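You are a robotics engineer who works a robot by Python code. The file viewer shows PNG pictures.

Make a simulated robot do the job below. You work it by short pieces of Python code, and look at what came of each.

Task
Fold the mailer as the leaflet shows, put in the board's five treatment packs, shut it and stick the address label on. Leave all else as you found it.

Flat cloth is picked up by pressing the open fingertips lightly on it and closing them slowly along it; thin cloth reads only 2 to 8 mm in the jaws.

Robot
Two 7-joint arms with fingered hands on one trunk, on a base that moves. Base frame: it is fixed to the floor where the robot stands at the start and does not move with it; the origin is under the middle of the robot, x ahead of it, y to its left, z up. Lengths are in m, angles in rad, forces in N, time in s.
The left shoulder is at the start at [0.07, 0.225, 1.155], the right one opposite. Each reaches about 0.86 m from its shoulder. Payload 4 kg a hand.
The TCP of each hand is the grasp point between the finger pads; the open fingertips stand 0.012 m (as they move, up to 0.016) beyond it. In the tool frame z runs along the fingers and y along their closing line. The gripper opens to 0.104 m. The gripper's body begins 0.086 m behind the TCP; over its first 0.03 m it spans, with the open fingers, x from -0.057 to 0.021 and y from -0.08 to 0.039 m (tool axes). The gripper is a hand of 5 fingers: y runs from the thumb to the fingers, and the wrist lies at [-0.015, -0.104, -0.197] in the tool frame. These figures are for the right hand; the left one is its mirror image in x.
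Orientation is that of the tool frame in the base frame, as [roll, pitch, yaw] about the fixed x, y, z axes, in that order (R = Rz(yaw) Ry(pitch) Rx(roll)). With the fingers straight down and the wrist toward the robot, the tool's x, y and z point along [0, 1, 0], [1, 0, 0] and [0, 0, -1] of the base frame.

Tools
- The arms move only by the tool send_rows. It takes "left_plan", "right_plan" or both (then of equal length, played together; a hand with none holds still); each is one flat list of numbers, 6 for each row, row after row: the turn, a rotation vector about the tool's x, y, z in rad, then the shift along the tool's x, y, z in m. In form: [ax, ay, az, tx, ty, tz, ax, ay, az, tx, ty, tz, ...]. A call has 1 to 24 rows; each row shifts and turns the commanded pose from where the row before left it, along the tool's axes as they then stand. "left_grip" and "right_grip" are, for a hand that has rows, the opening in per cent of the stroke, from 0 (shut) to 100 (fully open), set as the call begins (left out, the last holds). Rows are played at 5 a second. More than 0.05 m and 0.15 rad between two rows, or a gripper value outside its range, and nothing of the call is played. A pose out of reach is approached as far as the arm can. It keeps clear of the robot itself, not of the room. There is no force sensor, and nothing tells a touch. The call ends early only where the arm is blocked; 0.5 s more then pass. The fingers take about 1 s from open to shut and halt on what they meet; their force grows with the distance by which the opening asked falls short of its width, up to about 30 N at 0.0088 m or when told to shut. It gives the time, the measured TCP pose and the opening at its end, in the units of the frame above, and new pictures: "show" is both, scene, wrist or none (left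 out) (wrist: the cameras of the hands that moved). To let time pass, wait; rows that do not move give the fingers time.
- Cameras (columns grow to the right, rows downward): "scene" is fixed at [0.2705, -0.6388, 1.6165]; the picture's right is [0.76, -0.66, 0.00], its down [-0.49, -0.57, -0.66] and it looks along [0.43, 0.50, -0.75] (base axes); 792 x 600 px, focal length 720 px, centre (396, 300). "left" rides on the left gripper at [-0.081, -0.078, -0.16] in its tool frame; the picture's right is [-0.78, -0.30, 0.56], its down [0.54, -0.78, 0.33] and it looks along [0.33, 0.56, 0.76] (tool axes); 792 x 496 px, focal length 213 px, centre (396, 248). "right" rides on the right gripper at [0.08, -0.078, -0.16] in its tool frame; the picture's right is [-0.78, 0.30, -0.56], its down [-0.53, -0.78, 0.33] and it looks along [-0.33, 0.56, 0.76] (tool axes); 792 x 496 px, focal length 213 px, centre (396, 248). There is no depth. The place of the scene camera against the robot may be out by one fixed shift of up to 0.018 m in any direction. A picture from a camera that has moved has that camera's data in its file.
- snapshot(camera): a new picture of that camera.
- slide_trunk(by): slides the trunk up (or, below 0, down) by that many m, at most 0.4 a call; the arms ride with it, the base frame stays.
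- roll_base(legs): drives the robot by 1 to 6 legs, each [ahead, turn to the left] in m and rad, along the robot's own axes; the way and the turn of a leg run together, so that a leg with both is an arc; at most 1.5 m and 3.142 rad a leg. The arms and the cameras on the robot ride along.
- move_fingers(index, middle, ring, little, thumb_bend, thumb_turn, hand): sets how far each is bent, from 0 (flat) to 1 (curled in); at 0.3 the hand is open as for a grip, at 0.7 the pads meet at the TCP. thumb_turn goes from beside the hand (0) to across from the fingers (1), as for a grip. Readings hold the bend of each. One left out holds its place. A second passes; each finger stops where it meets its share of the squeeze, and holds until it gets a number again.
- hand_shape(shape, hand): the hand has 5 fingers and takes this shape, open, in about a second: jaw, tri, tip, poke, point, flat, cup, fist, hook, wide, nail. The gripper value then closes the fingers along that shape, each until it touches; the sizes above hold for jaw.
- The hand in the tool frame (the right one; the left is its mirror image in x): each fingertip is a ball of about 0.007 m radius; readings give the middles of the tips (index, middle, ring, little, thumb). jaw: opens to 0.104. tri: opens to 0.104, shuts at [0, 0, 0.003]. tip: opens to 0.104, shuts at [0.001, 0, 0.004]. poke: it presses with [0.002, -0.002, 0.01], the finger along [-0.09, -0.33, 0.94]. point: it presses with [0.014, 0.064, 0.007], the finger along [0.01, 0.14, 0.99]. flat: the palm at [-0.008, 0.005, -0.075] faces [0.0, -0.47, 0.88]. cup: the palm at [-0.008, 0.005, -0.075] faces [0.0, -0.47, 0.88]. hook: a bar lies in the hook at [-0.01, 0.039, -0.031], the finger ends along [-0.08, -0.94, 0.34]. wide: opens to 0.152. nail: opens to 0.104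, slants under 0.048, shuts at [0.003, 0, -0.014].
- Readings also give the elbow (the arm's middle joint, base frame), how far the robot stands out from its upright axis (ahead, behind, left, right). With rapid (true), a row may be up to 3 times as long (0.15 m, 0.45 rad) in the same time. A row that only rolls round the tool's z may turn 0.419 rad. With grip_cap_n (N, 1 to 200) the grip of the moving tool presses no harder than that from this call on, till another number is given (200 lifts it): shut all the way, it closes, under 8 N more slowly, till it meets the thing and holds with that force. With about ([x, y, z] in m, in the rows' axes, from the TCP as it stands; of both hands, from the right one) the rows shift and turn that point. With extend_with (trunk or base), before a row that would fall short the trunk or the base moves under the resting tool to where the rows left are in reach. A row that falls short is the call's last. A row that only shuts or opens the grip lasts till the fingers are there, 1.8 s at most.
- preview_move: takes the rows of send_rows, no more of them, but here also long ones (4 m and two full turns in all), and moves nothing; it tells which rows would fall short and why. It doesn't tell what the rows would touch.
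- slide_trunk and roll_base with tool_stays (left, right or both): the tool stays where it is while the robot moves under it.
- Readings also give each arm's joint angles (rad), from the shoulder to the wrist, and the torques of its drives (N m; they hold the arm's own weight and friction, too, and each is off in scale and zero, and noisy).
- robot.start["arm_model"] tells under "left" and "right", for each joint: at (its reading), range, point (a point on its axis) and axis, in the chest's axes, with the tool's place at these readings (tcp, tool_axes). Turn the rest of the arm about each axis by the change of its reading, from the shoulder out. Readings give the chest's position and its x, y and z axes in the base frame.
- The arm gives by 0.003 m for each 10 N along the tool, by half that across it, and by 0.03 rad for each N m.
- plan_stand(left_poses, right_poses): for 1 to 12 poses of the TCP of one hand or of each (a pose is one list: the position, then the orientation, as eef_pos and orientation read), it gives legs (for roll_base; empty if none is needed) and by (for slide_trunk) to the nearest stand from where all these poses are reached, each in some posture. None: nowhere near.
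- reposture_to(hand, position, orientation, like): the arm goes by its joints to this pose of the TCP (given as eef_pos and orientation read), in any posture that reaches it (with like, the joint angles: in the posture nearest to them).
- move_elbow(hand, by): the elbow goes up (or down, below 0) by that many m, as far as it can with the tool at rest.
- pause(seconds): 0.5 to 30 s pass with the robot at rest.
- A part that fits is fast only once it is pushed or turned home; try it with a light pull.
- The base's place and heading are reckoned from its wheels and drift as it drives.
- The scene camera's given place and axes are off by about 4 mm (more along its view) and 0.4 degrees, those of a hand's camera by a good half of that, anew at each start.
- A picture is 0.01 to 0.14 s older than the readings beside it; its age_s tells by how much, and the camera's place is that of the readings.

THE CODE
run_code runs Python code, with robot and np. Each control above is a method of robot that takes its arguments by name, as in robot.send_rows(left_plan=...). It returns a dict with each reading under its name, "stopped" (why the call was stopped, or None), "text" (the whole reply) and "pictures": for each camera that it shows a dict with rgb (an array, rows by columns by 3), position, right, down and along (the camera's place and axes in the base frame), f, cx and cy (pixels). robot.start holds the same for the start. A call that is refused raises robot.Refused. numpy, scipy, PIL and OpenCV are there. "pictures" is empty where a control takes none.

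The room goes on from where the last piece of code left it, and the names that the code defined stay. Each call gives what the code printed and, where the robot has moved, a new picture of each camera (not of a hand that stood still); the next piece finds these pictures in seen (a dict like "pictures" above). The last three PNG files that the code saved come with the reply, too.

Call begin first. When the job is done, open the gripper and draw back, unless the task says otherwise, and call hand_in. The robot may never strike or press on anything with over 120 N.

Request:
begin()

```text
The code runs in /workdir/runs/start0.
clock: 0.0
left_eef_pos: [0.6084, -0.0318, 1.0887]
left_orientation: [-3.141, 0.001, 1.573]
left_gripper_width: 0.1035
left_shape: jaw
left_bend: [0.3, 0.3, 0.3, 0.3, 0.3, 0.97]
left_fingertips: [[-0.0061, 0.0582, 0.0024], [0.0105, 0.0591, 0.0039], [0.0278, 0.0603, 0.0003], [0.0432, 0.0568, -0.0192], [-0.0003, -0.059, 0.0017]]
left_joint angles: [1.428, 0.042, -0.932, 1.405, 0.651, -1.848, 0.955]
left_joint torques: [19.48, -0.05, 4.68, 2.31, -0.76, 0.68, -0.05]
left_elbow: [0.4018, 0.2244, 1.1192]
right_eef_pos: [0.3793, -0.4903, 1.0679]
right_orientation: [-3.141, -0.001, 1.571]
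right_gripper_width: 0.1035
right_shape: jaw
right_bend: [0.3, 0.3, 0.3, 0.3, 0.3, 0.97]
right_fingertips: [[0.0055, 0.0583, 0.003], [-0.0106, 0.0591, 0.0045], [-0.0274, 0.0583, -0.0003], [-0.0428, 0.0571, -0.0194], [-0.0006, -0.0593, 0.0023]]
right_joint angles: [-0.117, 1.155, 0.888, 2.058, 1.344, -1.777, 0.155]
right_joint torques: [5.36, 13.12, 4.01, -0.24, -0.16, 0.58, -0.09]
right_elbow: [0.0701, -0.5328, 1.0349]
trunk travel left (down, up): [-0.65, 0.29]
robot x, y, heading: [0.0038, -0.0034, -0.001]
stands out: [0.685, 0.27, 0.308, 0.598]
chest position: [-0.0004, -0.0, 1.1553]
chest axes: [[1.0, 0.0, -0.0002], [0.0, 1.0, 0.0002], [0.0002, -0.0002, 1.0]]
at 0 s; pictures: scene, right, left
```

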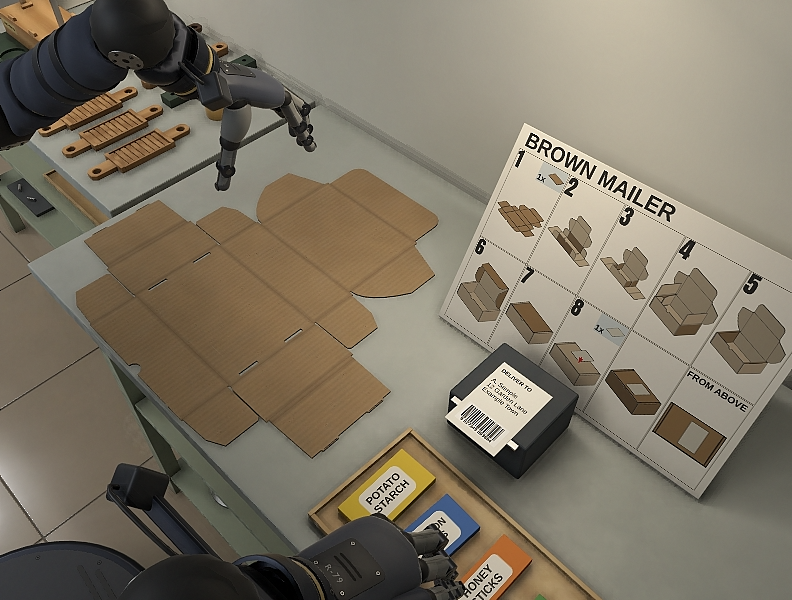

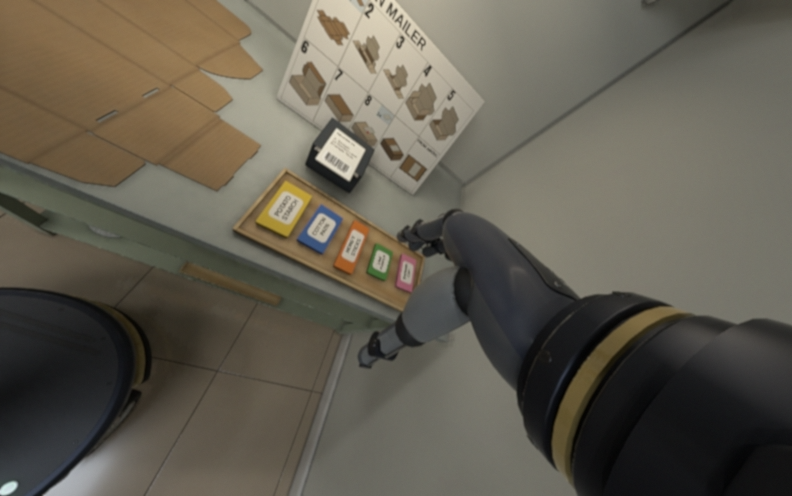

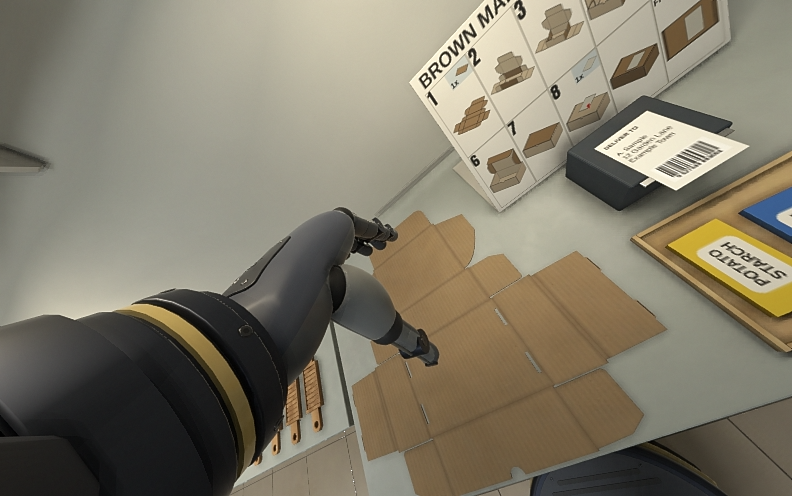

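```python
import json
from PIL import Image
s=robot.start
print(s.keys())
print(s['arm_model'])
for k,v in s['pictures'].items():
    print(k,{a:b for a,b in v.items() if a!='rgb'})
im=Image.fromarray(s['pictures']['scene']['rgb'])
im.crop((430,110,792,510)).resize((1448,1600),Image.LANCZOS).save('leaf.png')
im.crop((60,150,460,470)).resize((1600,1280),Image.LANCZOS).save('flat.png')
```

```text
dict_keys(['stopped', 'text', 'clock', 'left_eef_pos', 'left_orientation', 'left_gripper_width', 'left_shape', 'left_bend', 'left_fingertips', 'left_joint angles', 'left_joint torques', 'left_elbow', 'right_eef_pos', 'right_orientation', 'right_gripper_width', 'right_shape', 'right_bend', 'right_fingertips', 'right_joint angles', 'right_joint torques', 'right_elbow', 'trunk travel left (down, up)', 'robot x, y, heading', 'stands out', 'chest position', 'chest axes', 'pictures', 'arm_model'])
{'left': {'at': [1.42733, 0.04102, -0.93201, 1.40464, 0.65066, -1.84883, 0.954], 'range': [[-1.15192, 2.96706], [-0.40143, 2.56563], [-2.56563, 2.56563], [0.03491, 2.51327], [-2.86234, 2.86234], [-2.00713, 2.00713], [-3.00197, 3.00197]], 'point': [[0.0698, 0.1552, 0.0], [0.0698, 0.2252, 0.0], [0.1677, 0.2293, -0.0141], [0.3985, 0.2227, -0.0353], [0.4454, 0.1484, 0.0149], [0.5043, -0.0169, 0.1316], [0.5374, -0.0169, 0.0877]], 'axis': [[0.0, -1.0, 0.0002], [0.1428, 0.0002, 0.9898], [-0.9889, -0.041, 0.1427], [-0.0904, -0.5959, -0.798], [-0.2796, 0.7842, -0.5539], [-0.6509, -0.5789, -0.491], [-0.6019, -0.0006, 0.7986]], 'slides': [False, False, False, False, False, False, False], 'tcp': [0.6088, -0.0318, -0.0656], 'tool_axes': [[-0.0009, 1.0, 0.0001], [1.0, 0.0009, 0.0001], [0.0001, 0.0001, -1.0]]}, 'right': {'at': [-0.11764, 1.15576, 0.88855, 2.05809, 1.34338, -1.77692, 0.15603], 'range': [[-1.15192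, 2.96706], [-0.40143, 2.56563], [-2.56563, 2.56563], [0.03491, 2.51327], [-2.86234, 2.86234], [-2.00713, 2.00713], [-3.00197, 3.00197]], 'point': [[0.0698, -0.1548, 0.0001], [0.0698, -0.2248, 0.0001], [0.0651, -0.3154, -0.0395], [0.0684, -0.533, -0.1193], [0.1386, -0.537, -0.0465], [0.2754, -0.505, 0.1106], [0.3085, -0.505, 0.0667]], 'axis': [[0.0, -1.0, 0.0002], [-0.9931, 0.0, 0.1172], [-0.0473, -0.9152, -0.4002], [-0.7032, -0.2541, 0.6641], [0.649, 0.1521, 0.7454], [0.1244, -0.9878, 0.0933], [0.6018, 0.0003, -0.7986]], 'slides': [False, False, False, False, False, False, False], 'tcp': [0.3798, -0.4899, -0.0866], 'tool_axes': [[-0.0002, 1.0, 0.0002], [1.0, 0.0002, 0.0], [0.0, 0.0002, -1.0]]}}
scene {'position': array([ 0.2705, -0.6388,  1.6165]), 'right': array([ 0.755 , -0.6557,  0.    ]), 'down': array([-0.4936, -0.5684, -0.6583]), 'along': array([ 0.4316,  0.497 , -0.7528]), 'f': 719.7, 'cx': 396.0, 'cy': 300.0, 'age_s': 0.09}
right {'position': array([ 0.3017, -0.41  ,  1.228 ]), 'right': array([ 0.2971, -0.7761,  0.5563]), 'down': array([-0.777 , -0.5351, -0.3316]), 'along': array([ 0.555 , -0.3337, -0.762 ]), 'f': 213.4, 'cx': 396.0, 'cy': 248.0, 'age_s': 0.02}
left {'position': array([ 0.5299, -0.1137,  1.2487]), 'right': array([-0.2956, -0.7767, -0.5563]), 'down': array([-0.7775,  0.5339, -0.3323]), 'along': array([ 0.5551,  0.3344, -0.7617]), 'f': 213.4, 'cx': 396.0, 'cy': 248.0, 'age_s': 0.04}
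at 0 s; pictures: leaf.png, flat.png
```

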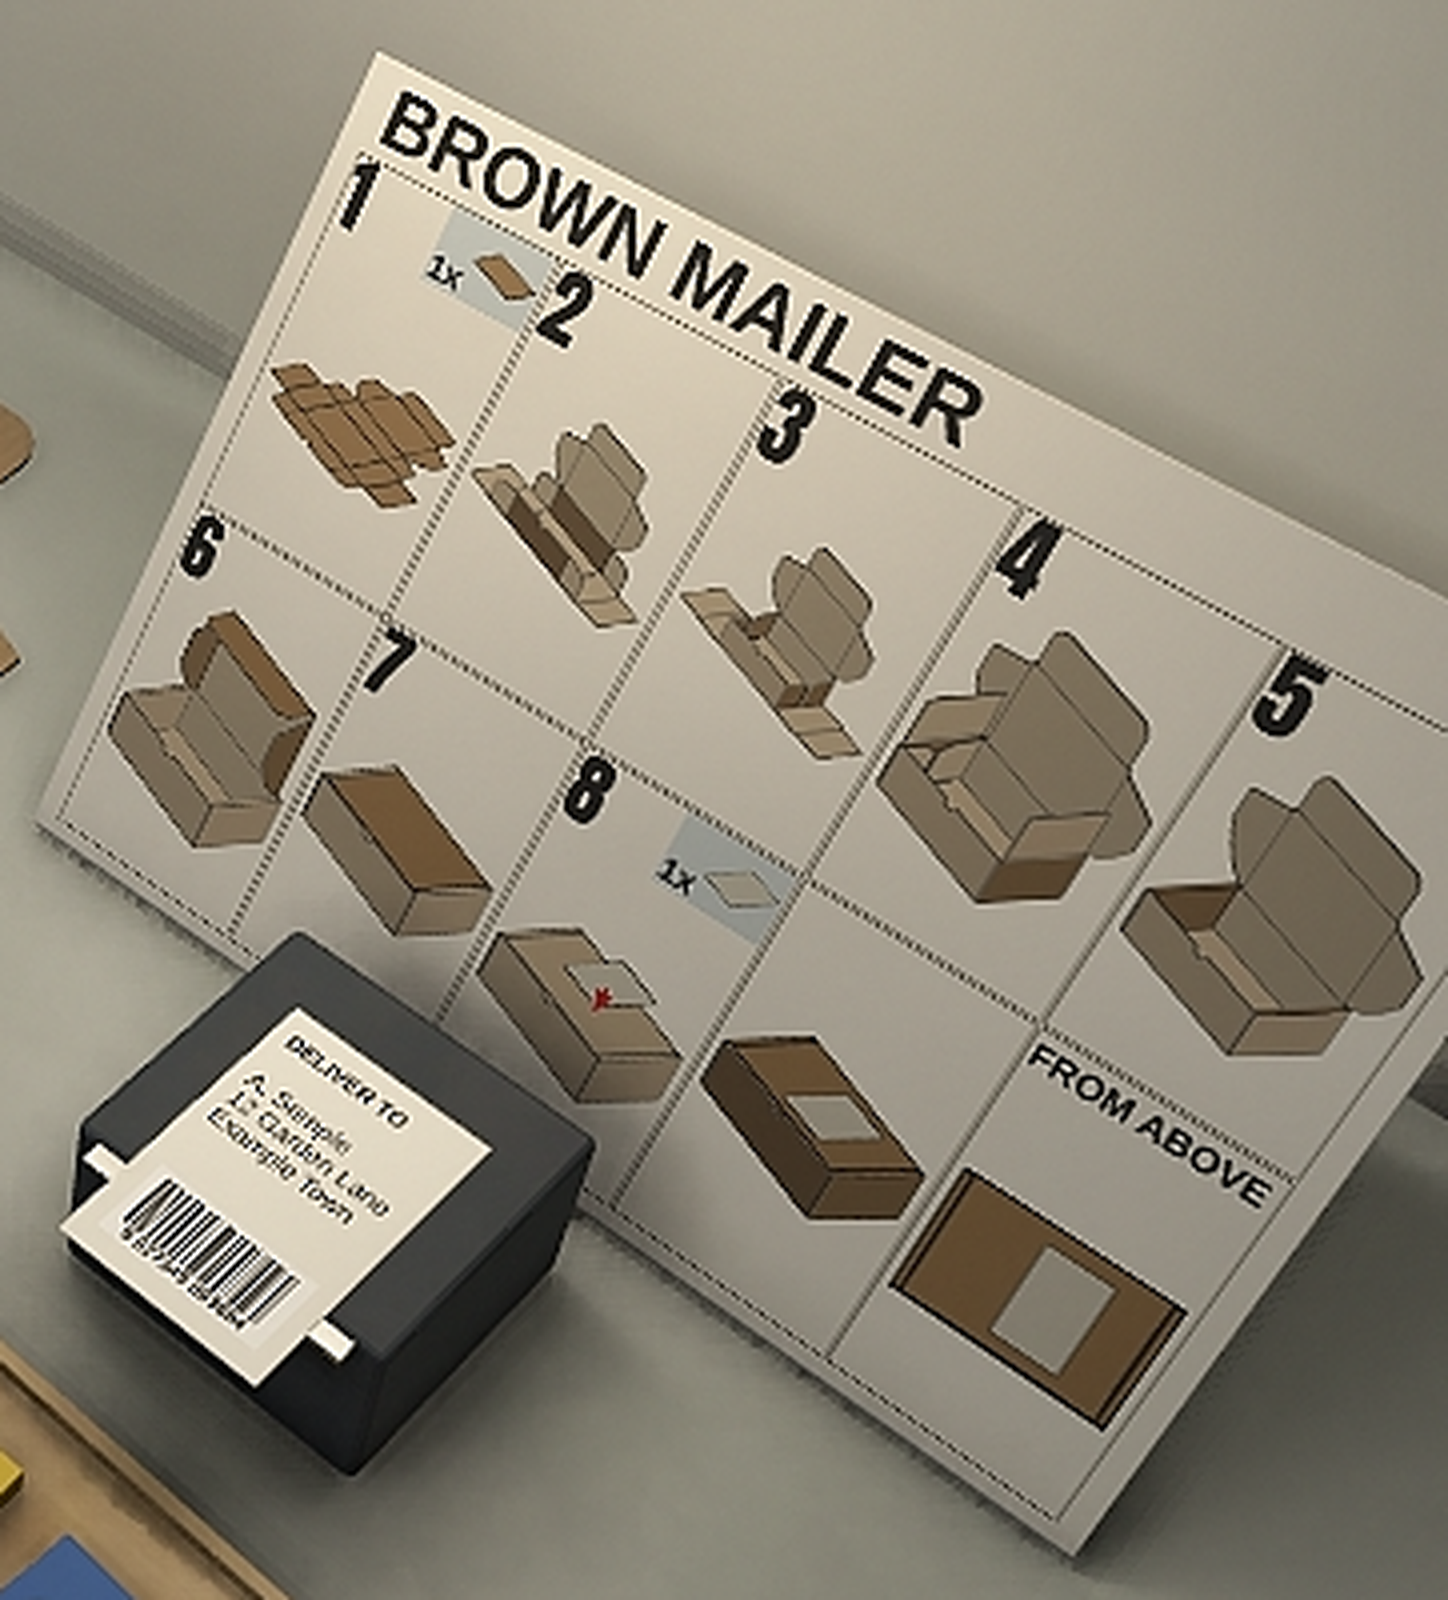

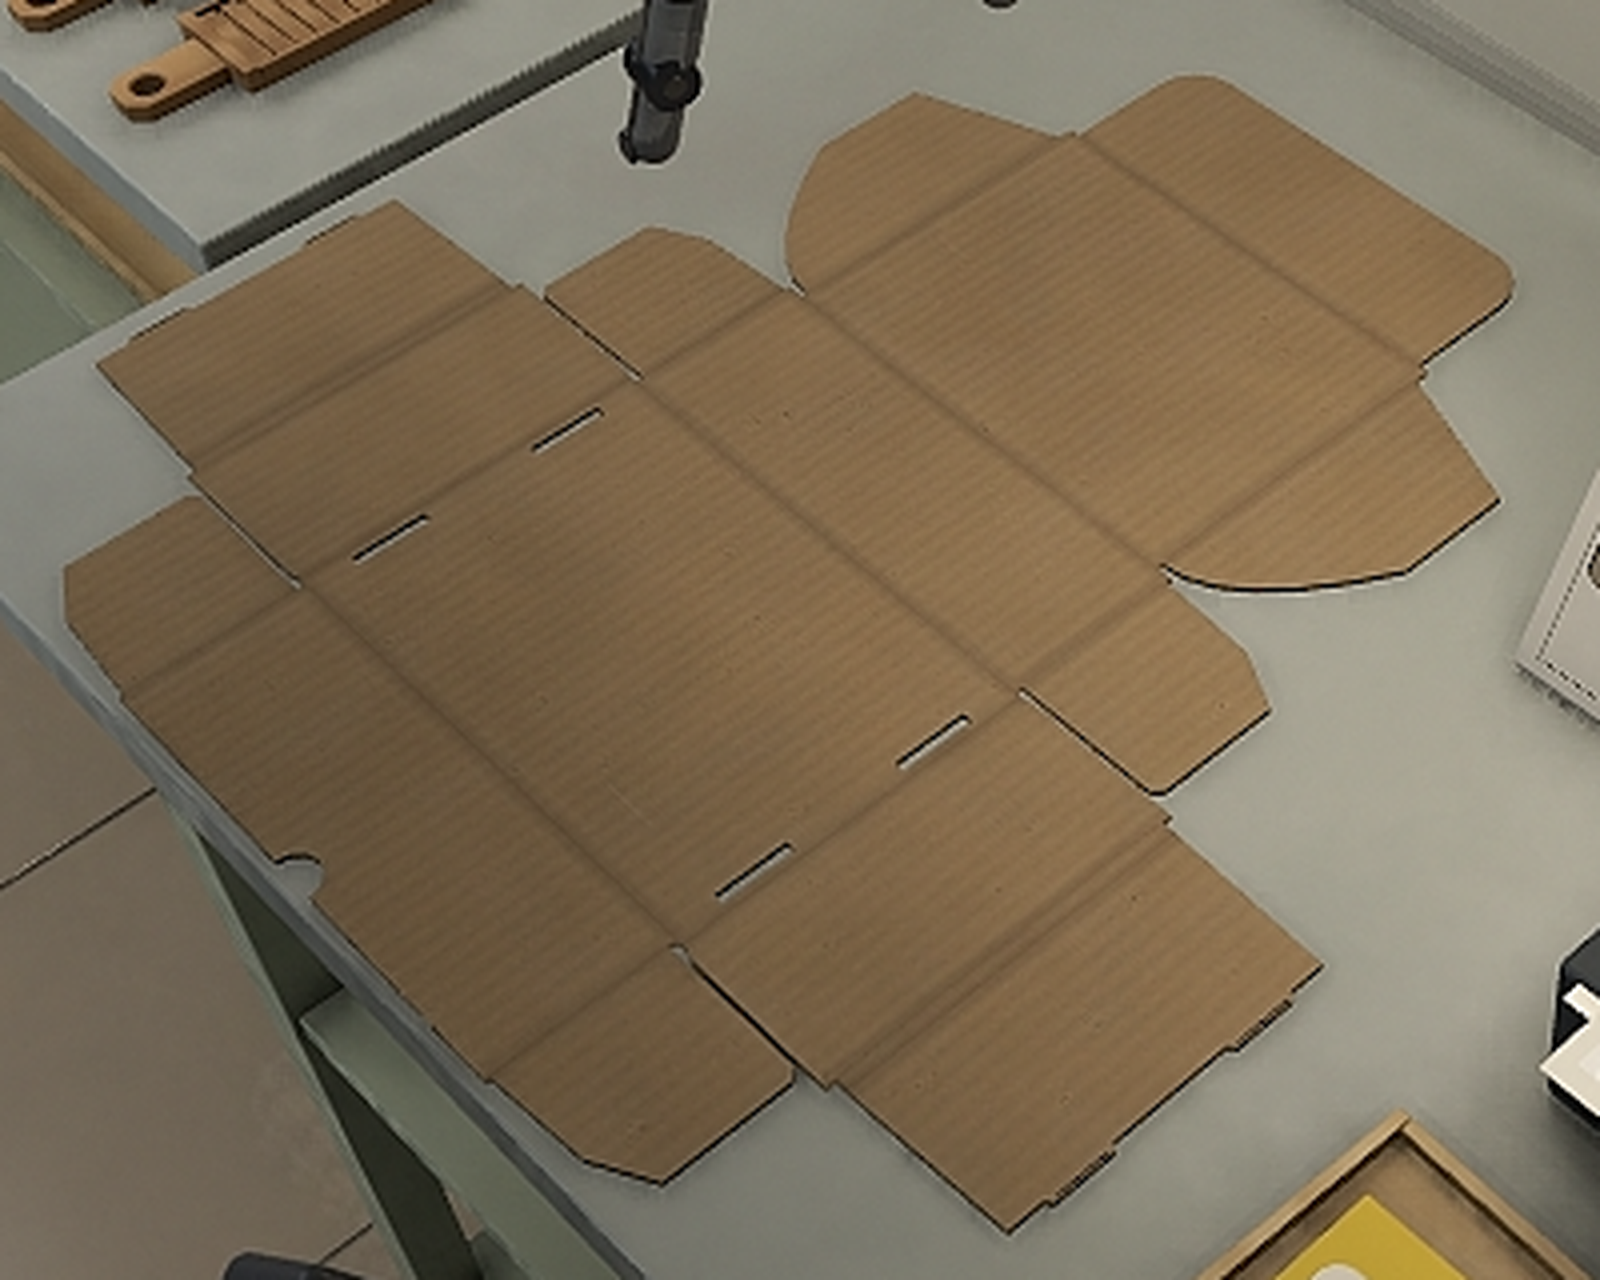

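```python
from scipy.spatial.transform import Rotation as Rot
from PIL import Image, ImageDraw
import cv2
np.set_printoptions(precision=4,suppress=True,linewidth=160)
def ray(c,u,v):
    d=np.array(c['along'])+np.array(c['right'])*(u-c['cx'])/c['f']+np.array(c['down'])*(v-c['cy'])/c['f']
    return np.array(c['position']),d/np.linalg.norm(d)
def onz(c,u,v,z):
    p,d=ray(c,u,v); return p+d*(z-p[2])/d[2]
def proj(c,P):
    q=np.array(P)-np.array(c['position']); w=q@np.array(c['along'])
    return np.array([c['cx']+c['f']*(q@np.array(c['right']))/w, c['cy']+c['f']*(q@np.array(c['down']))/w]).T
def tri(obs):
    A=np.zeros((3,3));b=np.zeros(3);rs=[]
    for c,u,v in obs:
        p,d=ray(c,u,v);M=np.eye(3)-np.outer(d,d);A+=M;b+=M@p;rs.append((p,M))
    X=np.linalg.solve(A,b)
    return X,[round(float(np.linalg.norm(M@(X-p))),4) for p,M in rs]
def crop(c,box,name,sc=4,grid=20,pts=None):
    im=Image.fromarray(c['rgb']).crop(box).resize((int((box[2]-box[0])*sc),int((box[3]-box[1])*sc)),Image.LANCZOS)
    d=ImageDraw.Draw(im)
    if grid:
        for x in range((box[0]//grid+1)*grid,box[2],grid):
            d.line([((x-box[0])*sc,0),((x-box[0])*sc,8)],fill=(255,0,0));d.text(((x-box[0])*sc+2,8),str(x),fill=(255,0,0))
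        for y in range((box[1]//grid+1)*grid,box[3],grid):
            d.line([(0,(y-box[1])*sc),(8,(y-box[1])*sc)],fill=(255,0,0));d.text((9,(y-box[1])*sc-4),str(y),fill=(255,0,0))
    if pts is not None:
        for P in pts:
            u,v=proj(c,P); x=(u-box[0])*sc;y=(v-box[1])*sc
            d.ellipse([x-3,y-3,x+3,y+3],outline=(0,255,255))
    im.save(name)
S0=s['pictures']
crop(S0['left'],(340,190,690,496),'a.png',4)
crop(S0['right'],(0,0,440,320),'b.png',4)
```

```text
at 0 s; pictures: a.png, b.png
```

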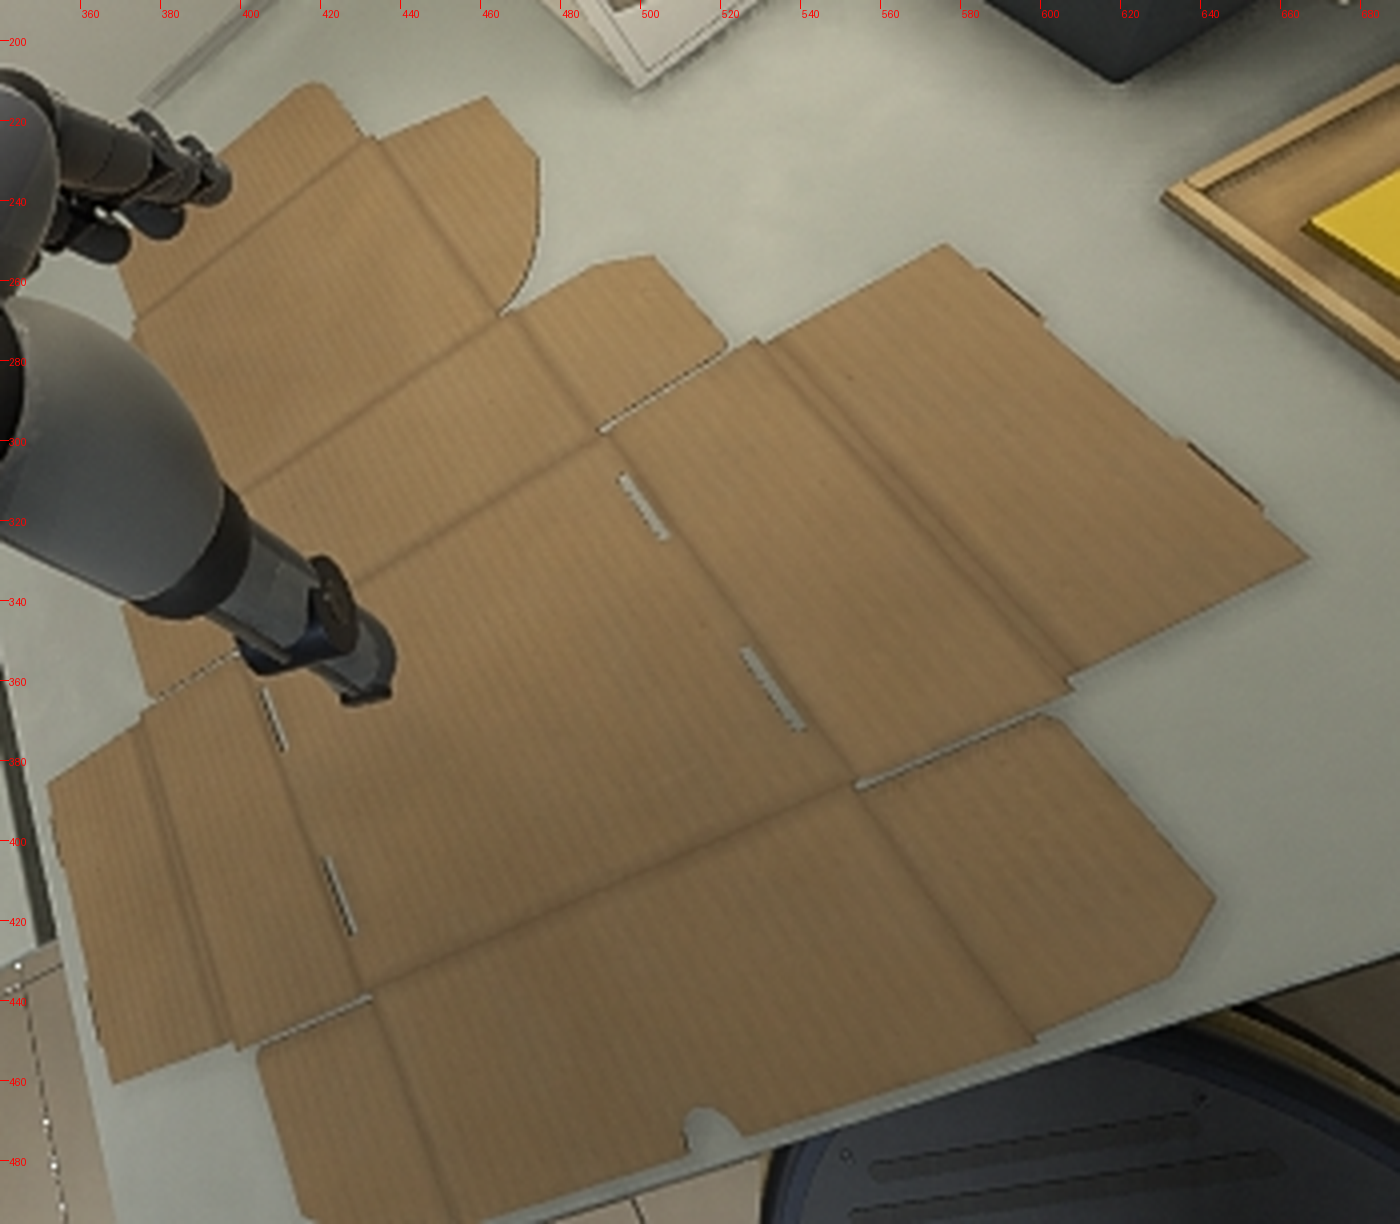

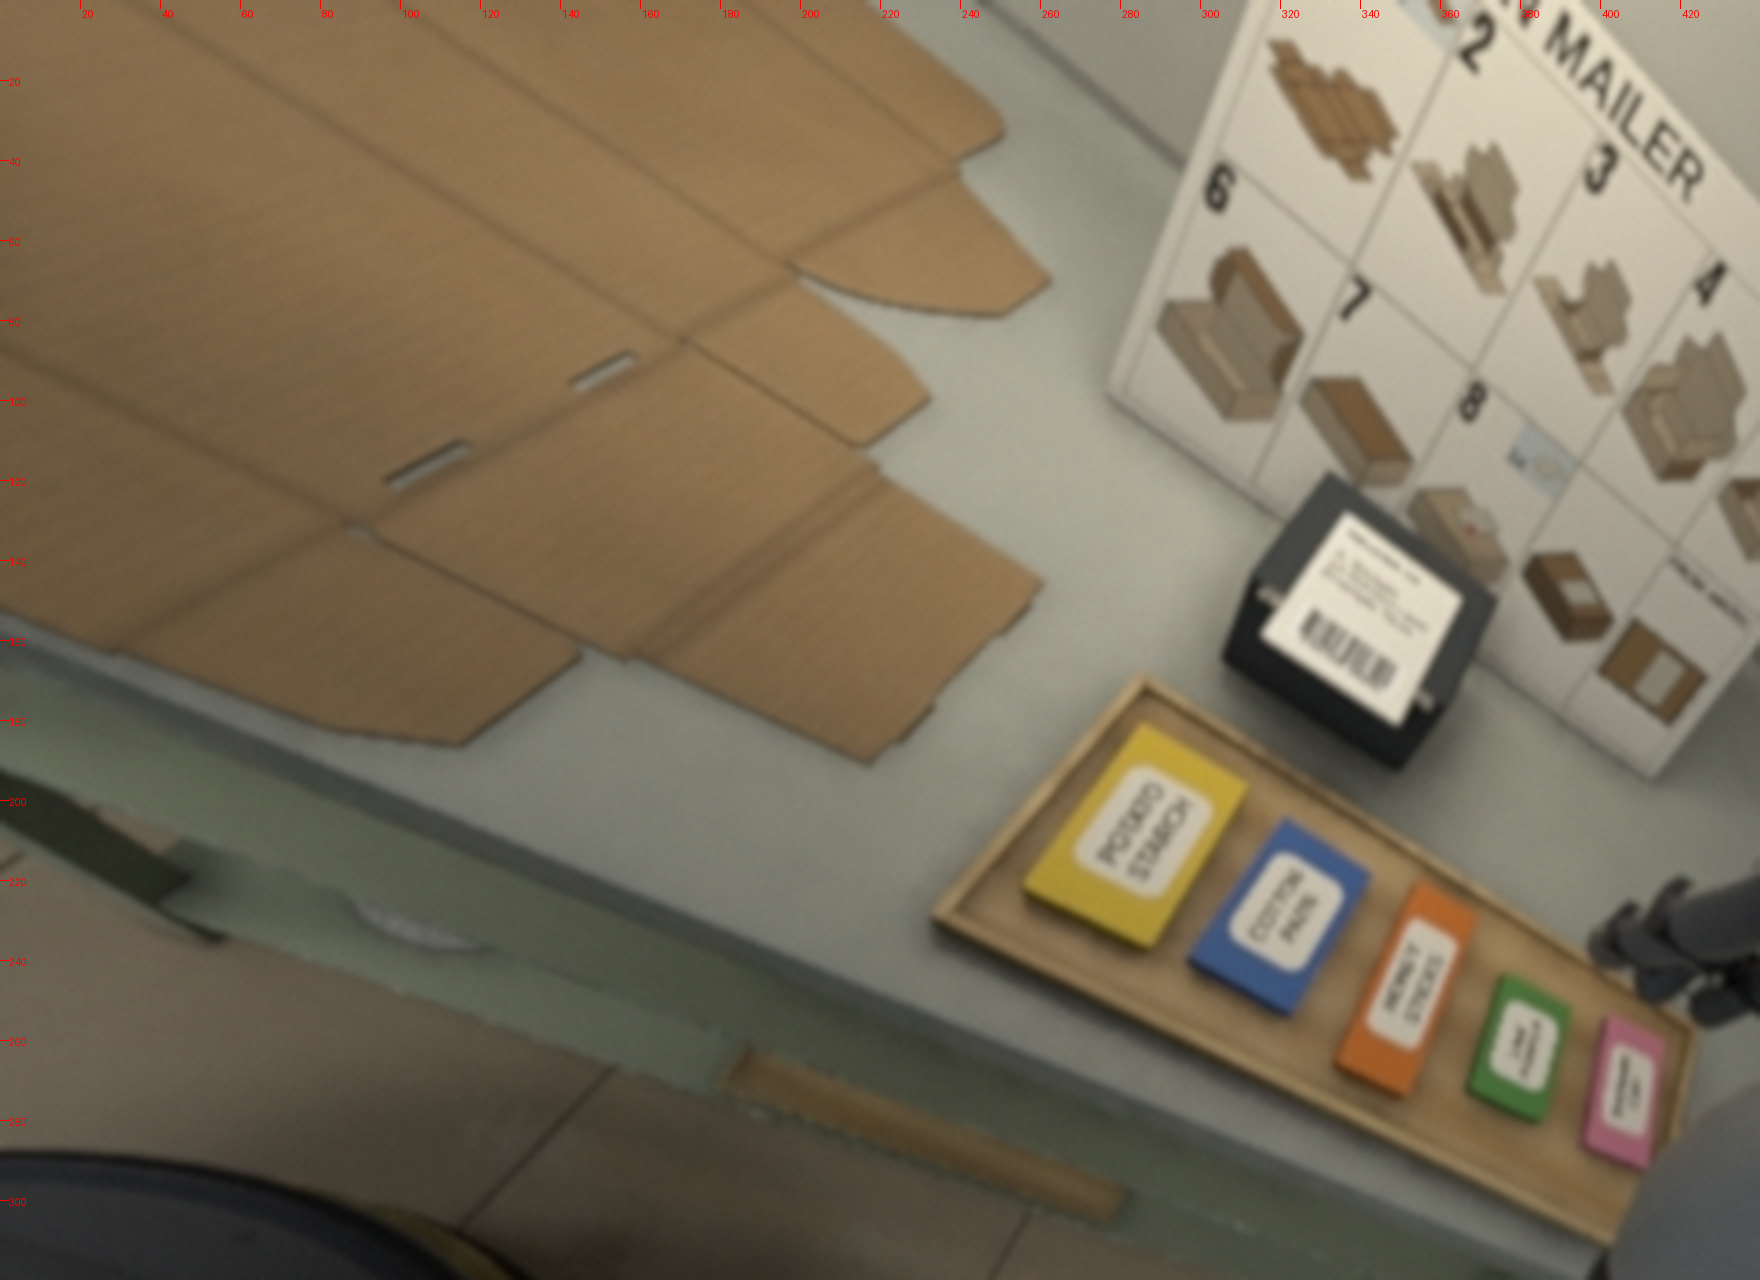

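```python
def sc_(x,y): return (S0['scene'],60+x/4,150+y/4)
def l_(x,y): return (S0['left'],340+x/4,190+y/4)
def r_(x,y): return (S0['right'],x/4,y/4)
F={'Rin_far':[sc_(1323,966),l_(946,243),r_(1044,583)],
'Rin_near':[sc_(1009,1232),l_(1309,557),r_(868,765)],
'FRear_corner':[sc_(664,1183),l_(1216,899),r_(461,745)],
'BRear':[sc_(1270,711),l_(654,256),r_(931,398)],
'dustR':[sc_(1500,499),l_(487,96),r_(1052,281)],
'baseFR':[sc_(676,946),l_(856,786),r_(350,529)],
'baseBR':[sc_(1021,690),l_(601,431),r_(684,342)],
'baseFL':[sc_(299,585),l_(371,997)],
'Lin_near':[sc_(97,364),l_(114,1083)],
'Lin_far':[sc_(394,199),l_(48,784)],
}
for k,o in F.items():
    print(k,tri(o), tri(o[1:])[0] if len(o)==3 else '')
```

```text
Rin_far (array([ 0.6292, -0.225 ,  0.8057]), [0.0069, 0.0064, 0.0019]) [ 0.6346 -0.2263  0.8012]
Rin_near (array([ 0.4911, -0.2369,  0.8039]), [0.0086, 0.0066, 0.0024]) [ 0.4955 -0.2388  0.8003]
FRear_corner (array([ 0.4184, -0.1514,  0.8024]), [0.0088, 0.0061, 0.0028]) [ 0.422  -0.1534  0.8001]
BRear (array([ 0.6849, -0.1298,  0.8075]), [0.006, 0.0061, 0.002]) [ 0.6907 -0.1298  0.8025]
dustR (array([ 0.8167, -0.1078,  0.8093]), [0.0044, 0.0057, 0.0026]) [ 0.8241 -0.1069  0.8035]
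baseFR (array([ 0.4697, -0.0761,  0.8016]), [0.0084, 0.0069, 0.0018]) [ 0.4731 -0.0778  0.7985]
baseBR (array([ 0.623 , -0.0644,  0.807 ]), [0.007, 0.0062, 0.0023]) [ 0.628  -0.0645  0.8019]
baseFL (array([0.4493, 0.1574, 0.7994]), [0.0079, 0.0079]) 
Lin_near (array([0.4442, 0.3312, 0.7886]), [0.0074, 0.0074]) 
Lin_far (array([0.5861, 0.3387, 0.7932]), [0.0075, 0.0075])
at 0 s; pictures: none, as the robot has not moved
```

```python
ims=[]
for i in range(5):
    r=robot.snapshot(camera='scene'); ims.append(r['pictures']['scene']['rgb'].astype(float))
print(r['text'])
avg=np.mean(ims,0).astype(np.uint8)
src=np.float32([[430+377/4,110+52/4],[430+37/4,110+823/4],[430+1076/4,110+1556/4],[0,0]])
# top right by the intersection of top edge and right edge
def inter(a,b,c,d):
    l1=np.cross([*a,1],[*b,1]);l2=np.cross([*c,1],[*d,1]);p=np.cross(l1,l2);return p[:2]/p[2]
tr=inter((377,52),(1448,597),(1076,1556),(1448,1035)); src[3]=[430+tr[0]/4,110+tr[1]/4]
H=cv2.getPerspectiveTransform(src-0.5,np.float32([[0,0],[0,1200],[1800,1200],[1800,0]]))
Image.fromarray(cv2.warpPerspective(avg,H,(1800,1200),flags=cv2.INTER_CUBIC)).save('leaf.png')
```

```text
taken
at 0 s; pictures: leaf.png
```

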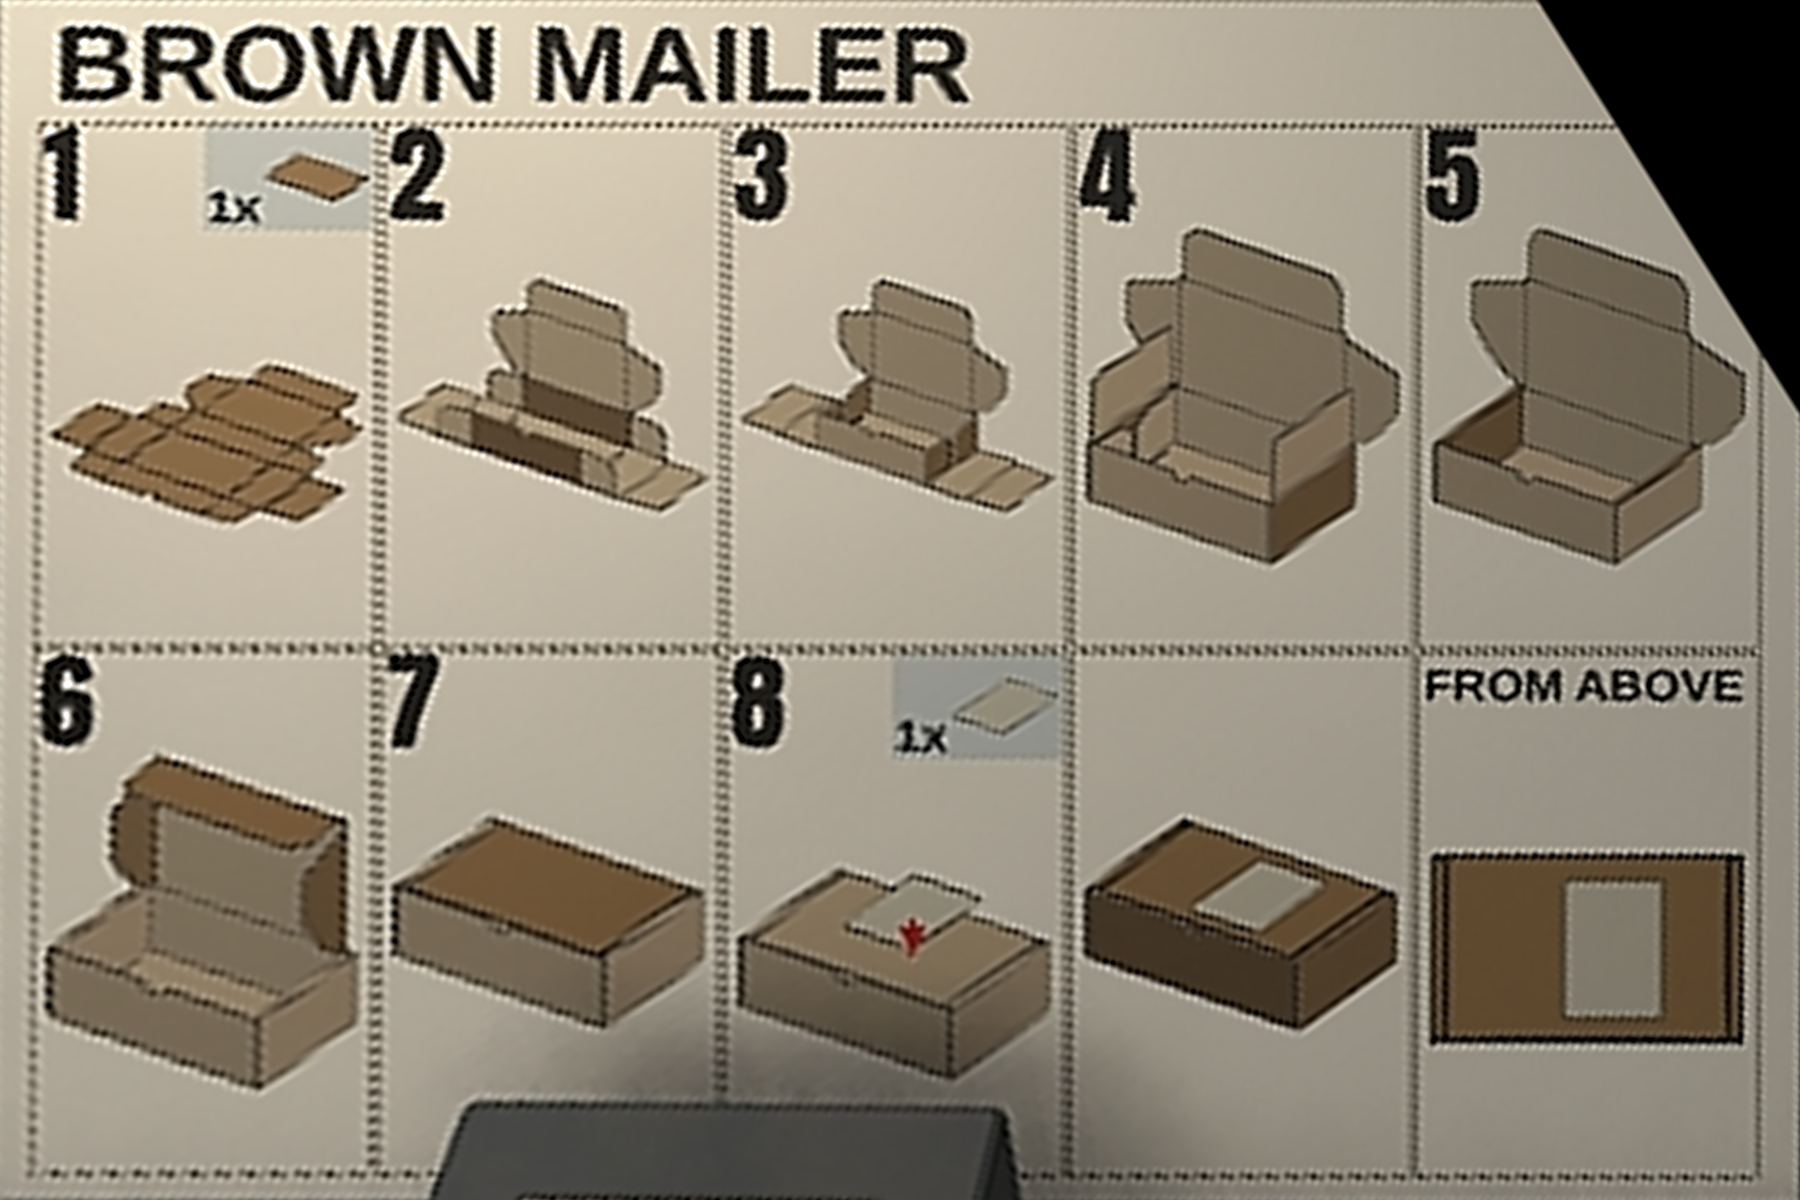

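```python
from scipy.spatial.transform import Slerp
def eul(o): return Rot.from_euler('xyz',o).as_matrix()
def Rx(a): return Rot.from_euler('x',a,degrees=True).as_matrix()
def Ry(a): return Rot.from_euler('y',a,degrees=True).as_matrix()
def Rz(a): return Rot.from_euler('z',a,degrees=True).as_matrix()
def Rax(ax,a): ax=np.array(ax,float); return Rot.from_rotvec(ax/np.linalg.norm(ax)*np.radians(a)).as_matrix()
R0=np.array([[0,1,0],[1,0,0],[0,0,-1.]])
A=lambda *x: np.array(x,float)
last=dict(robot.start)
HS=('left','right')
def meas(h,r=None):
    r=r or last
    return np.array(r[h+'_eef_pos']),eul(r[h+'_orientation'])
CMD={h:meas(h) for h in HS}
def upd(r):
    last.update({k:v for k,v in r.items()}); return r
def sync(*hs):
    for h in (hs or HS): CMD[h]=meas(h)
def interp(a,b,n):
    rv=Rot.from_matrix(a[1].T@b[1]).as_rotvec()
    return [(a[0]+(b[0]-a[0])*i/n, a[1]@Rot.from_rotvec(rv*i/n).as_matrix()) for i in range(1,n+1)]
def nsteps(a,b,ds,da):
    return max(1,int(np.ceil(max(np.linalg.norm(b[0]-a[0])/ds,np.linalg.norm(Rot.from_matrix(a[1].T@b[1]).as_rotvec())/da)-1e-9)))
def rows(start,poses):
    out=[];p,R=start
    for q,Q in poses:
        out+=list(Rot.from_matrix(R.T@Q).as_rotvec())+list(R.T@(q-p)); p,R=q,Q
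    return [float(x) for x in out]
def tips(h,r=None):
    r=r or last; p,R=meas(h,r); return p+np.array(r[h+'_fingertips'])@R.T
def err(h):
    p,R=meas(h); return (p-CMD[h][0])*1000, np.degrees(Rot.from_matrix(R@CMD[h][1].T).as_rotvec())
def rep(*hs):
    for h in (hs or HS):
        e=err(h); print(h,'p',np.array(last[h+'_eef_pos']),'err mm',e[0].round(1),'deg',e[1].round(1),'q',np.round(last[h+'_joint angles'],2),'tq',last[h+'_joint torques'])
class Stop(Exception): pass
def go(left=None,right=None,ds=0.04,da=0.12,show=None,quiet=False,**kw):
    """left/right: a pose (p,R) or list of poses (same count if both)"""
    W={h:([w] if isinstance(w,tuple) else w) for h,w in (('left',left),('right',right)) if w is not None}
    cur={h:CMD[h] for h in W}; path={h:[] for h in W}
    for i in range(max(len(w) for w in W.values())):
        tg={}
        for h in W:
            p,R=W[h][min(i,len(W[h])-1)]
            tg[h]=(cur[h][0] if p is None else np.array(p,float), cur[h][1] if R is None else R)
        n=max(nsteps(cur[h],tg[h],ds,da) for h in W)
        for h in W: path[h]+=interp(cur[h],tg[h],n); cur[h]=tg[h]
    N=len(next(iter(path.values())))
    for k in range(0,N,24):
        args={h+'_plan':rows(CMD[h],path[h][k:k+24]) for h in W}
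        if k==0: args.update(kw)
        if show and k+24>=N: args['show']=show
        r=upd(robot.send_rows(**args))
        for h in W: CMD[h]=path[h][k:k+24][-1]
        if r['stopped']:
            print('STOPPED',r['stopped']); rep(*W); sync(*W); raise Stop(r['stopped'])
    if not quiet: rep(*W)
    return r
def prev(h,poses,start=None):
    poses=[poses] if isinstance(poses,tuple) else poses
    return robot.preview_move(**{h+'_plan':rows(start or CMD[h],poses)})['text']
def snap(c): return robot.snapshot(camera=c)['pictures'][c]
VIEWS=[('left',S0['left'],meas('left',robot.start)),('right',S0['right'],meas('right',robot.start))]
print(prev('left',(A(0.55,0.25,1.0),R0)))
r=go(left=(A(0.55,0.22,1.0),R0),show='wrist')
print(r['text'])
VIEWS.append(('left',r['pictures']['left'],meas('left')))
```

```text
every row is in reach
left fingertips at the last pose, as now bent (base frame): [[0.609, 0.244, 0.998], [0.61, 0.261, 0.997], [0.611, 0.278, 1.001], [0.608, 0.293, 1.02], [0.492, 0.25, 0.999]]
left p [0.5512 0.2195 0.9994] err mm [ 1.2 -0.5 -0.6] deg [-0.1  0.   0. ] q [ 1.11  0.85 -0.85  2.    0.9  -1.63  0.87] tq [15.42, 3.14, 6.02, 0.97, -0.83, 0.56, -0.02]
clock: 2.0
left_eef_pos: [0.5512, 0.2195, 0.9994]
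left_orientation: [-3.141, 0.001, 1.571]
left_gripper_width: 0.1036
left_shape: jaw
left_bend: [0.3, 0.3, 0.3, 0.3, 0.3, 0.97]
left_fingertips: [[-0.0061, 0.0582, 0.0024], [0.0105, 0.0591, 0.0039], [0.0278, 0.0603, 0.0003], [0.0432, 0.0568, -0.0192], [-0.0003, -0.059, 0.0017]]
left_joint angles: [1.114, 0.846, -0.85, 2.002, 0.897, -1.632, 0.873]
left_joint torques: [15.42, 3.14, 6.02, 0.97, -0.83, 0.56, -0.02]
left_elbow: [0.2825, 0.4623, 1.063]
right_eef_pos: [0.3803, -0.4898, 1.0674]
right_orientation: [-3.141, -0.003, 1.571]
right_gripper_width: 0.1035
right_shape: jaw
right_bend: [0.3, 0.3, 0.3, 0.3, 0.3, 0.97]
right_fingertips: [[0.0055, 0.0583, 0.003], [-0.0106, 0.0591, 0.0045], [-0.0274, 0.0583, -0.0003], [-0.0428, 0.0571, -0.0194], [-0.0006, -0.0593, 0.0023]]
right_joint angles: [-0.115, 1.159, 0.888, 2.056, 1.346, -1.777, 0.157]
right_joint torques: [5.16, 13.42, 3.88, -0.07, -0.13, 0.55, -0.05]
right_elbow: [0.0688, -0.5342, 1.0339]
left joints allow a turn about the tool's z of: [3.491, -2.269]
trunk travel left (down, up): [-0.65, 0.29]
robot x, y, heading: [0.0038, -0.0034, -0.001]
stands out: [0.628, 0.27, 0.54, 0.599]
chest position: [0.0001, -0.0007, 1.1544]
chest axes: [[1.0, 0.0, -0.0004], [0.0, 1.0, 0.0008], [0.0004, -0.0008, 1.0]]
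at 2 s; pictures: scene, left
```

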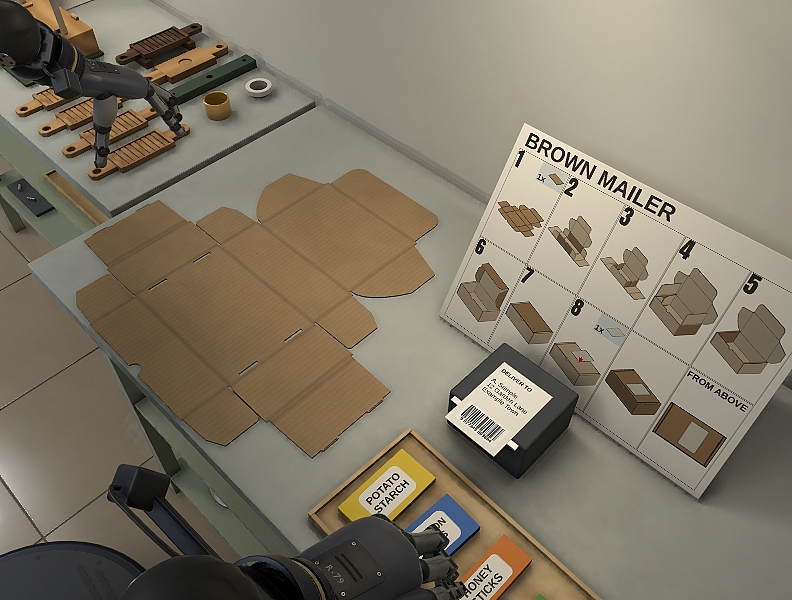

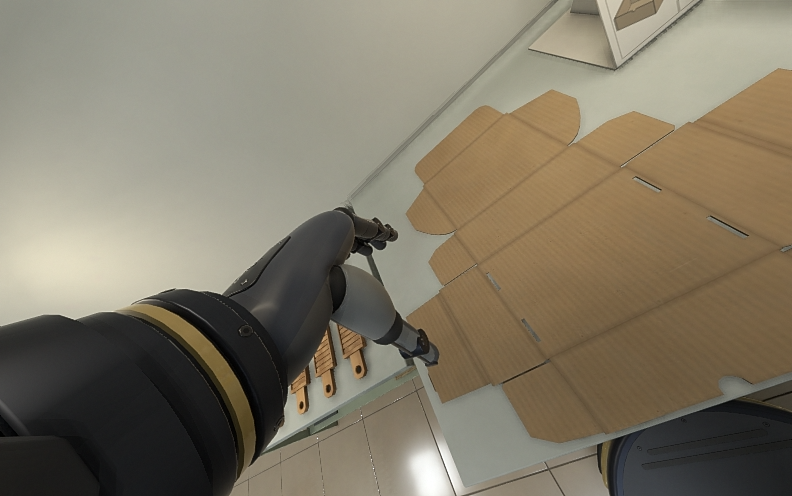

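```python
def view(h):
    upd(robot.pause(seconds=0.5)); c=snap(h); VIEWS.append((h,c,meas(h))); return c
go(left=(A(0.62,0.2,1.0),Rz(-35)@R0)); view('left')
go(left=(A(0.55,0.12,1.05),Rz(-70)@R0)); view('left')
go(left=(A(0.60,0.15,0.95),Rz(0)@Ry(15)@R0)); view('left')
go(left=(A(0.5,0.35,1.05),R0), right=(A(0.55,-0.15,1.02),R0)); view('right')
go(right=(A(0.6,-0.08,1.0),Rz(35)@R0)); view('right')
go(right=(A(0.55,-0.05,1.03),Rz(65)@R0)); view('right')
go(right=(A(0.6,-0.05,0.95),Ry(15)@R0)); view('right')
go(right=(A(0.42,-0.45,1.05),R0)); view('right')
def ortho(c,z,box=(0.33,0.98,-0.3,0.42),res=0.0005):
    xs=np.arange(box[1],box[0],-res); ys=np.arange(box[3],box[2],-res)
    X,Y=np.meshgrid(xs,ys,indexing='ij'); P=np.stack([X.ravel(),Y.ravel(),np.full(X.size,z)],1)
    uv=proj(c,P); w=(P-c['position'])@c['along']; uv[w<0.01]=-10
    return cv2.remap(c['rgb'],(uv[:,0]-0.5).reshape(X.shape).astype(np.float32),(uv[:,1]-0.5).reshape(X.shape).astype(np.float32),cv2.INTER_CUBIC)
os_=[ortho(c,0.803,res=0.0015) for h,c,_ in VIEWS]+[ortho(S0['scene'],0.803,res=0.0015)]
while len(os_)%4: os_.append(os_[0]*0)
Image.fromarray(np.vstack([np.hstack(os_[i:i+4]) for i in range(0,len(os_),4)])).save('a.png')
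```

```text
left p [0.622  0.2015 1.0004] err mm [2.  1.5 0.4] deg [ 0.1  0.3 -0.3] q [ 1.18  0.73 -0.84  1.58  1.22 -1.37  0.05] tq [16.98, 3.12, 6.44, 2.63, -0.33, 1.08, -0.04]
left p [0.5519 0.1197 1.0482] err mm [ 1.9 -0.3 -1.8] deg [ 0.1 -0.1  0.1] q [ 1.25  0.62 -0.81  1.63  1.53 -1.53 -0.33] tq [17.62, 2.04, 5.89, 1.35, 0.03, 0.99, -0.07]
left p [0.6002 0.1491 0.9499] err mm [ 0.2 -0.9 -0.1] deg [-0.2 -0.   0.2] q [ 1.23  0.54 -1.02  1.56  0.96 -1.66  0.82] tq [19.28, 0.84, 5.58, 2.71, -0.62, 0.52, 0.06]
left p [0.4997 0.3503 1.0502] err mm [-0.3  0.3  0.2] deg [ 0.2 -0.   0. ] q [ 1.12  1.3  -0.74  2.05  1.24 -1.47  0.66] tq [10.37, 5.03, 5.72, 0.15, -0.69, 0.89, 0.01]
right p [ 0.5524 -0.1497  1.0174] err mm [ 2.4  0.3 -2.6] deg [0.2 0.  0. ] q [-0.85  2.52  0.85  1.97  1.34 -0.93  1.4 ] tq [15.08, 1.6, 4.73, -4.28, -0.68, -0.03, -0.09]
right p [ 0.6004 -0.0794  0.9978] err mm [ 0.4  0.6 -2.2] deg [-0.2  0.1  0.3] q [-1.16  2.56  1.12  1.66  1.59 -0.75  0.52] tq [17.94, 0.91, 5.97, -3.41, -0.4, 0.56, -0.06]
right p [ 0.5502 -0.0472  1.0317] err mm [0.2 2.8 1.7] deg [0.1 0.  0. ] q [-1.18  2.54  1.25  1.66  2.01 -0.82 -0.2 ] tq [16.35, 0.23, 6.33, -3.58, 0.19, 0.59, -0.11]
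right p [ 0.5566 -0.0521  1.0176] err mm [-43.4  -2.1  67.6] deg [  7.5 -11.3  55. ] q [-1.16  2.56  1.19  1.67  1.91 -0.79  0.04] tq [17.35, 1.06, 5.85, -3.01, -0.12, 0.63, -0.12]
right p [ 0.6953 -0.3109  1.056 ] err mm [275.3 139.1   6. ] deg [ 4.5 -6.9 55.1] q [-1.17  2.5   0.86  0.79  2.83 -1.1  -1.16] tq [19.6, 2.35, 3.45, -4.26, 0.62, 0.21, -0.05]
at 21 s; pictures: scene, right, left, a.png
```

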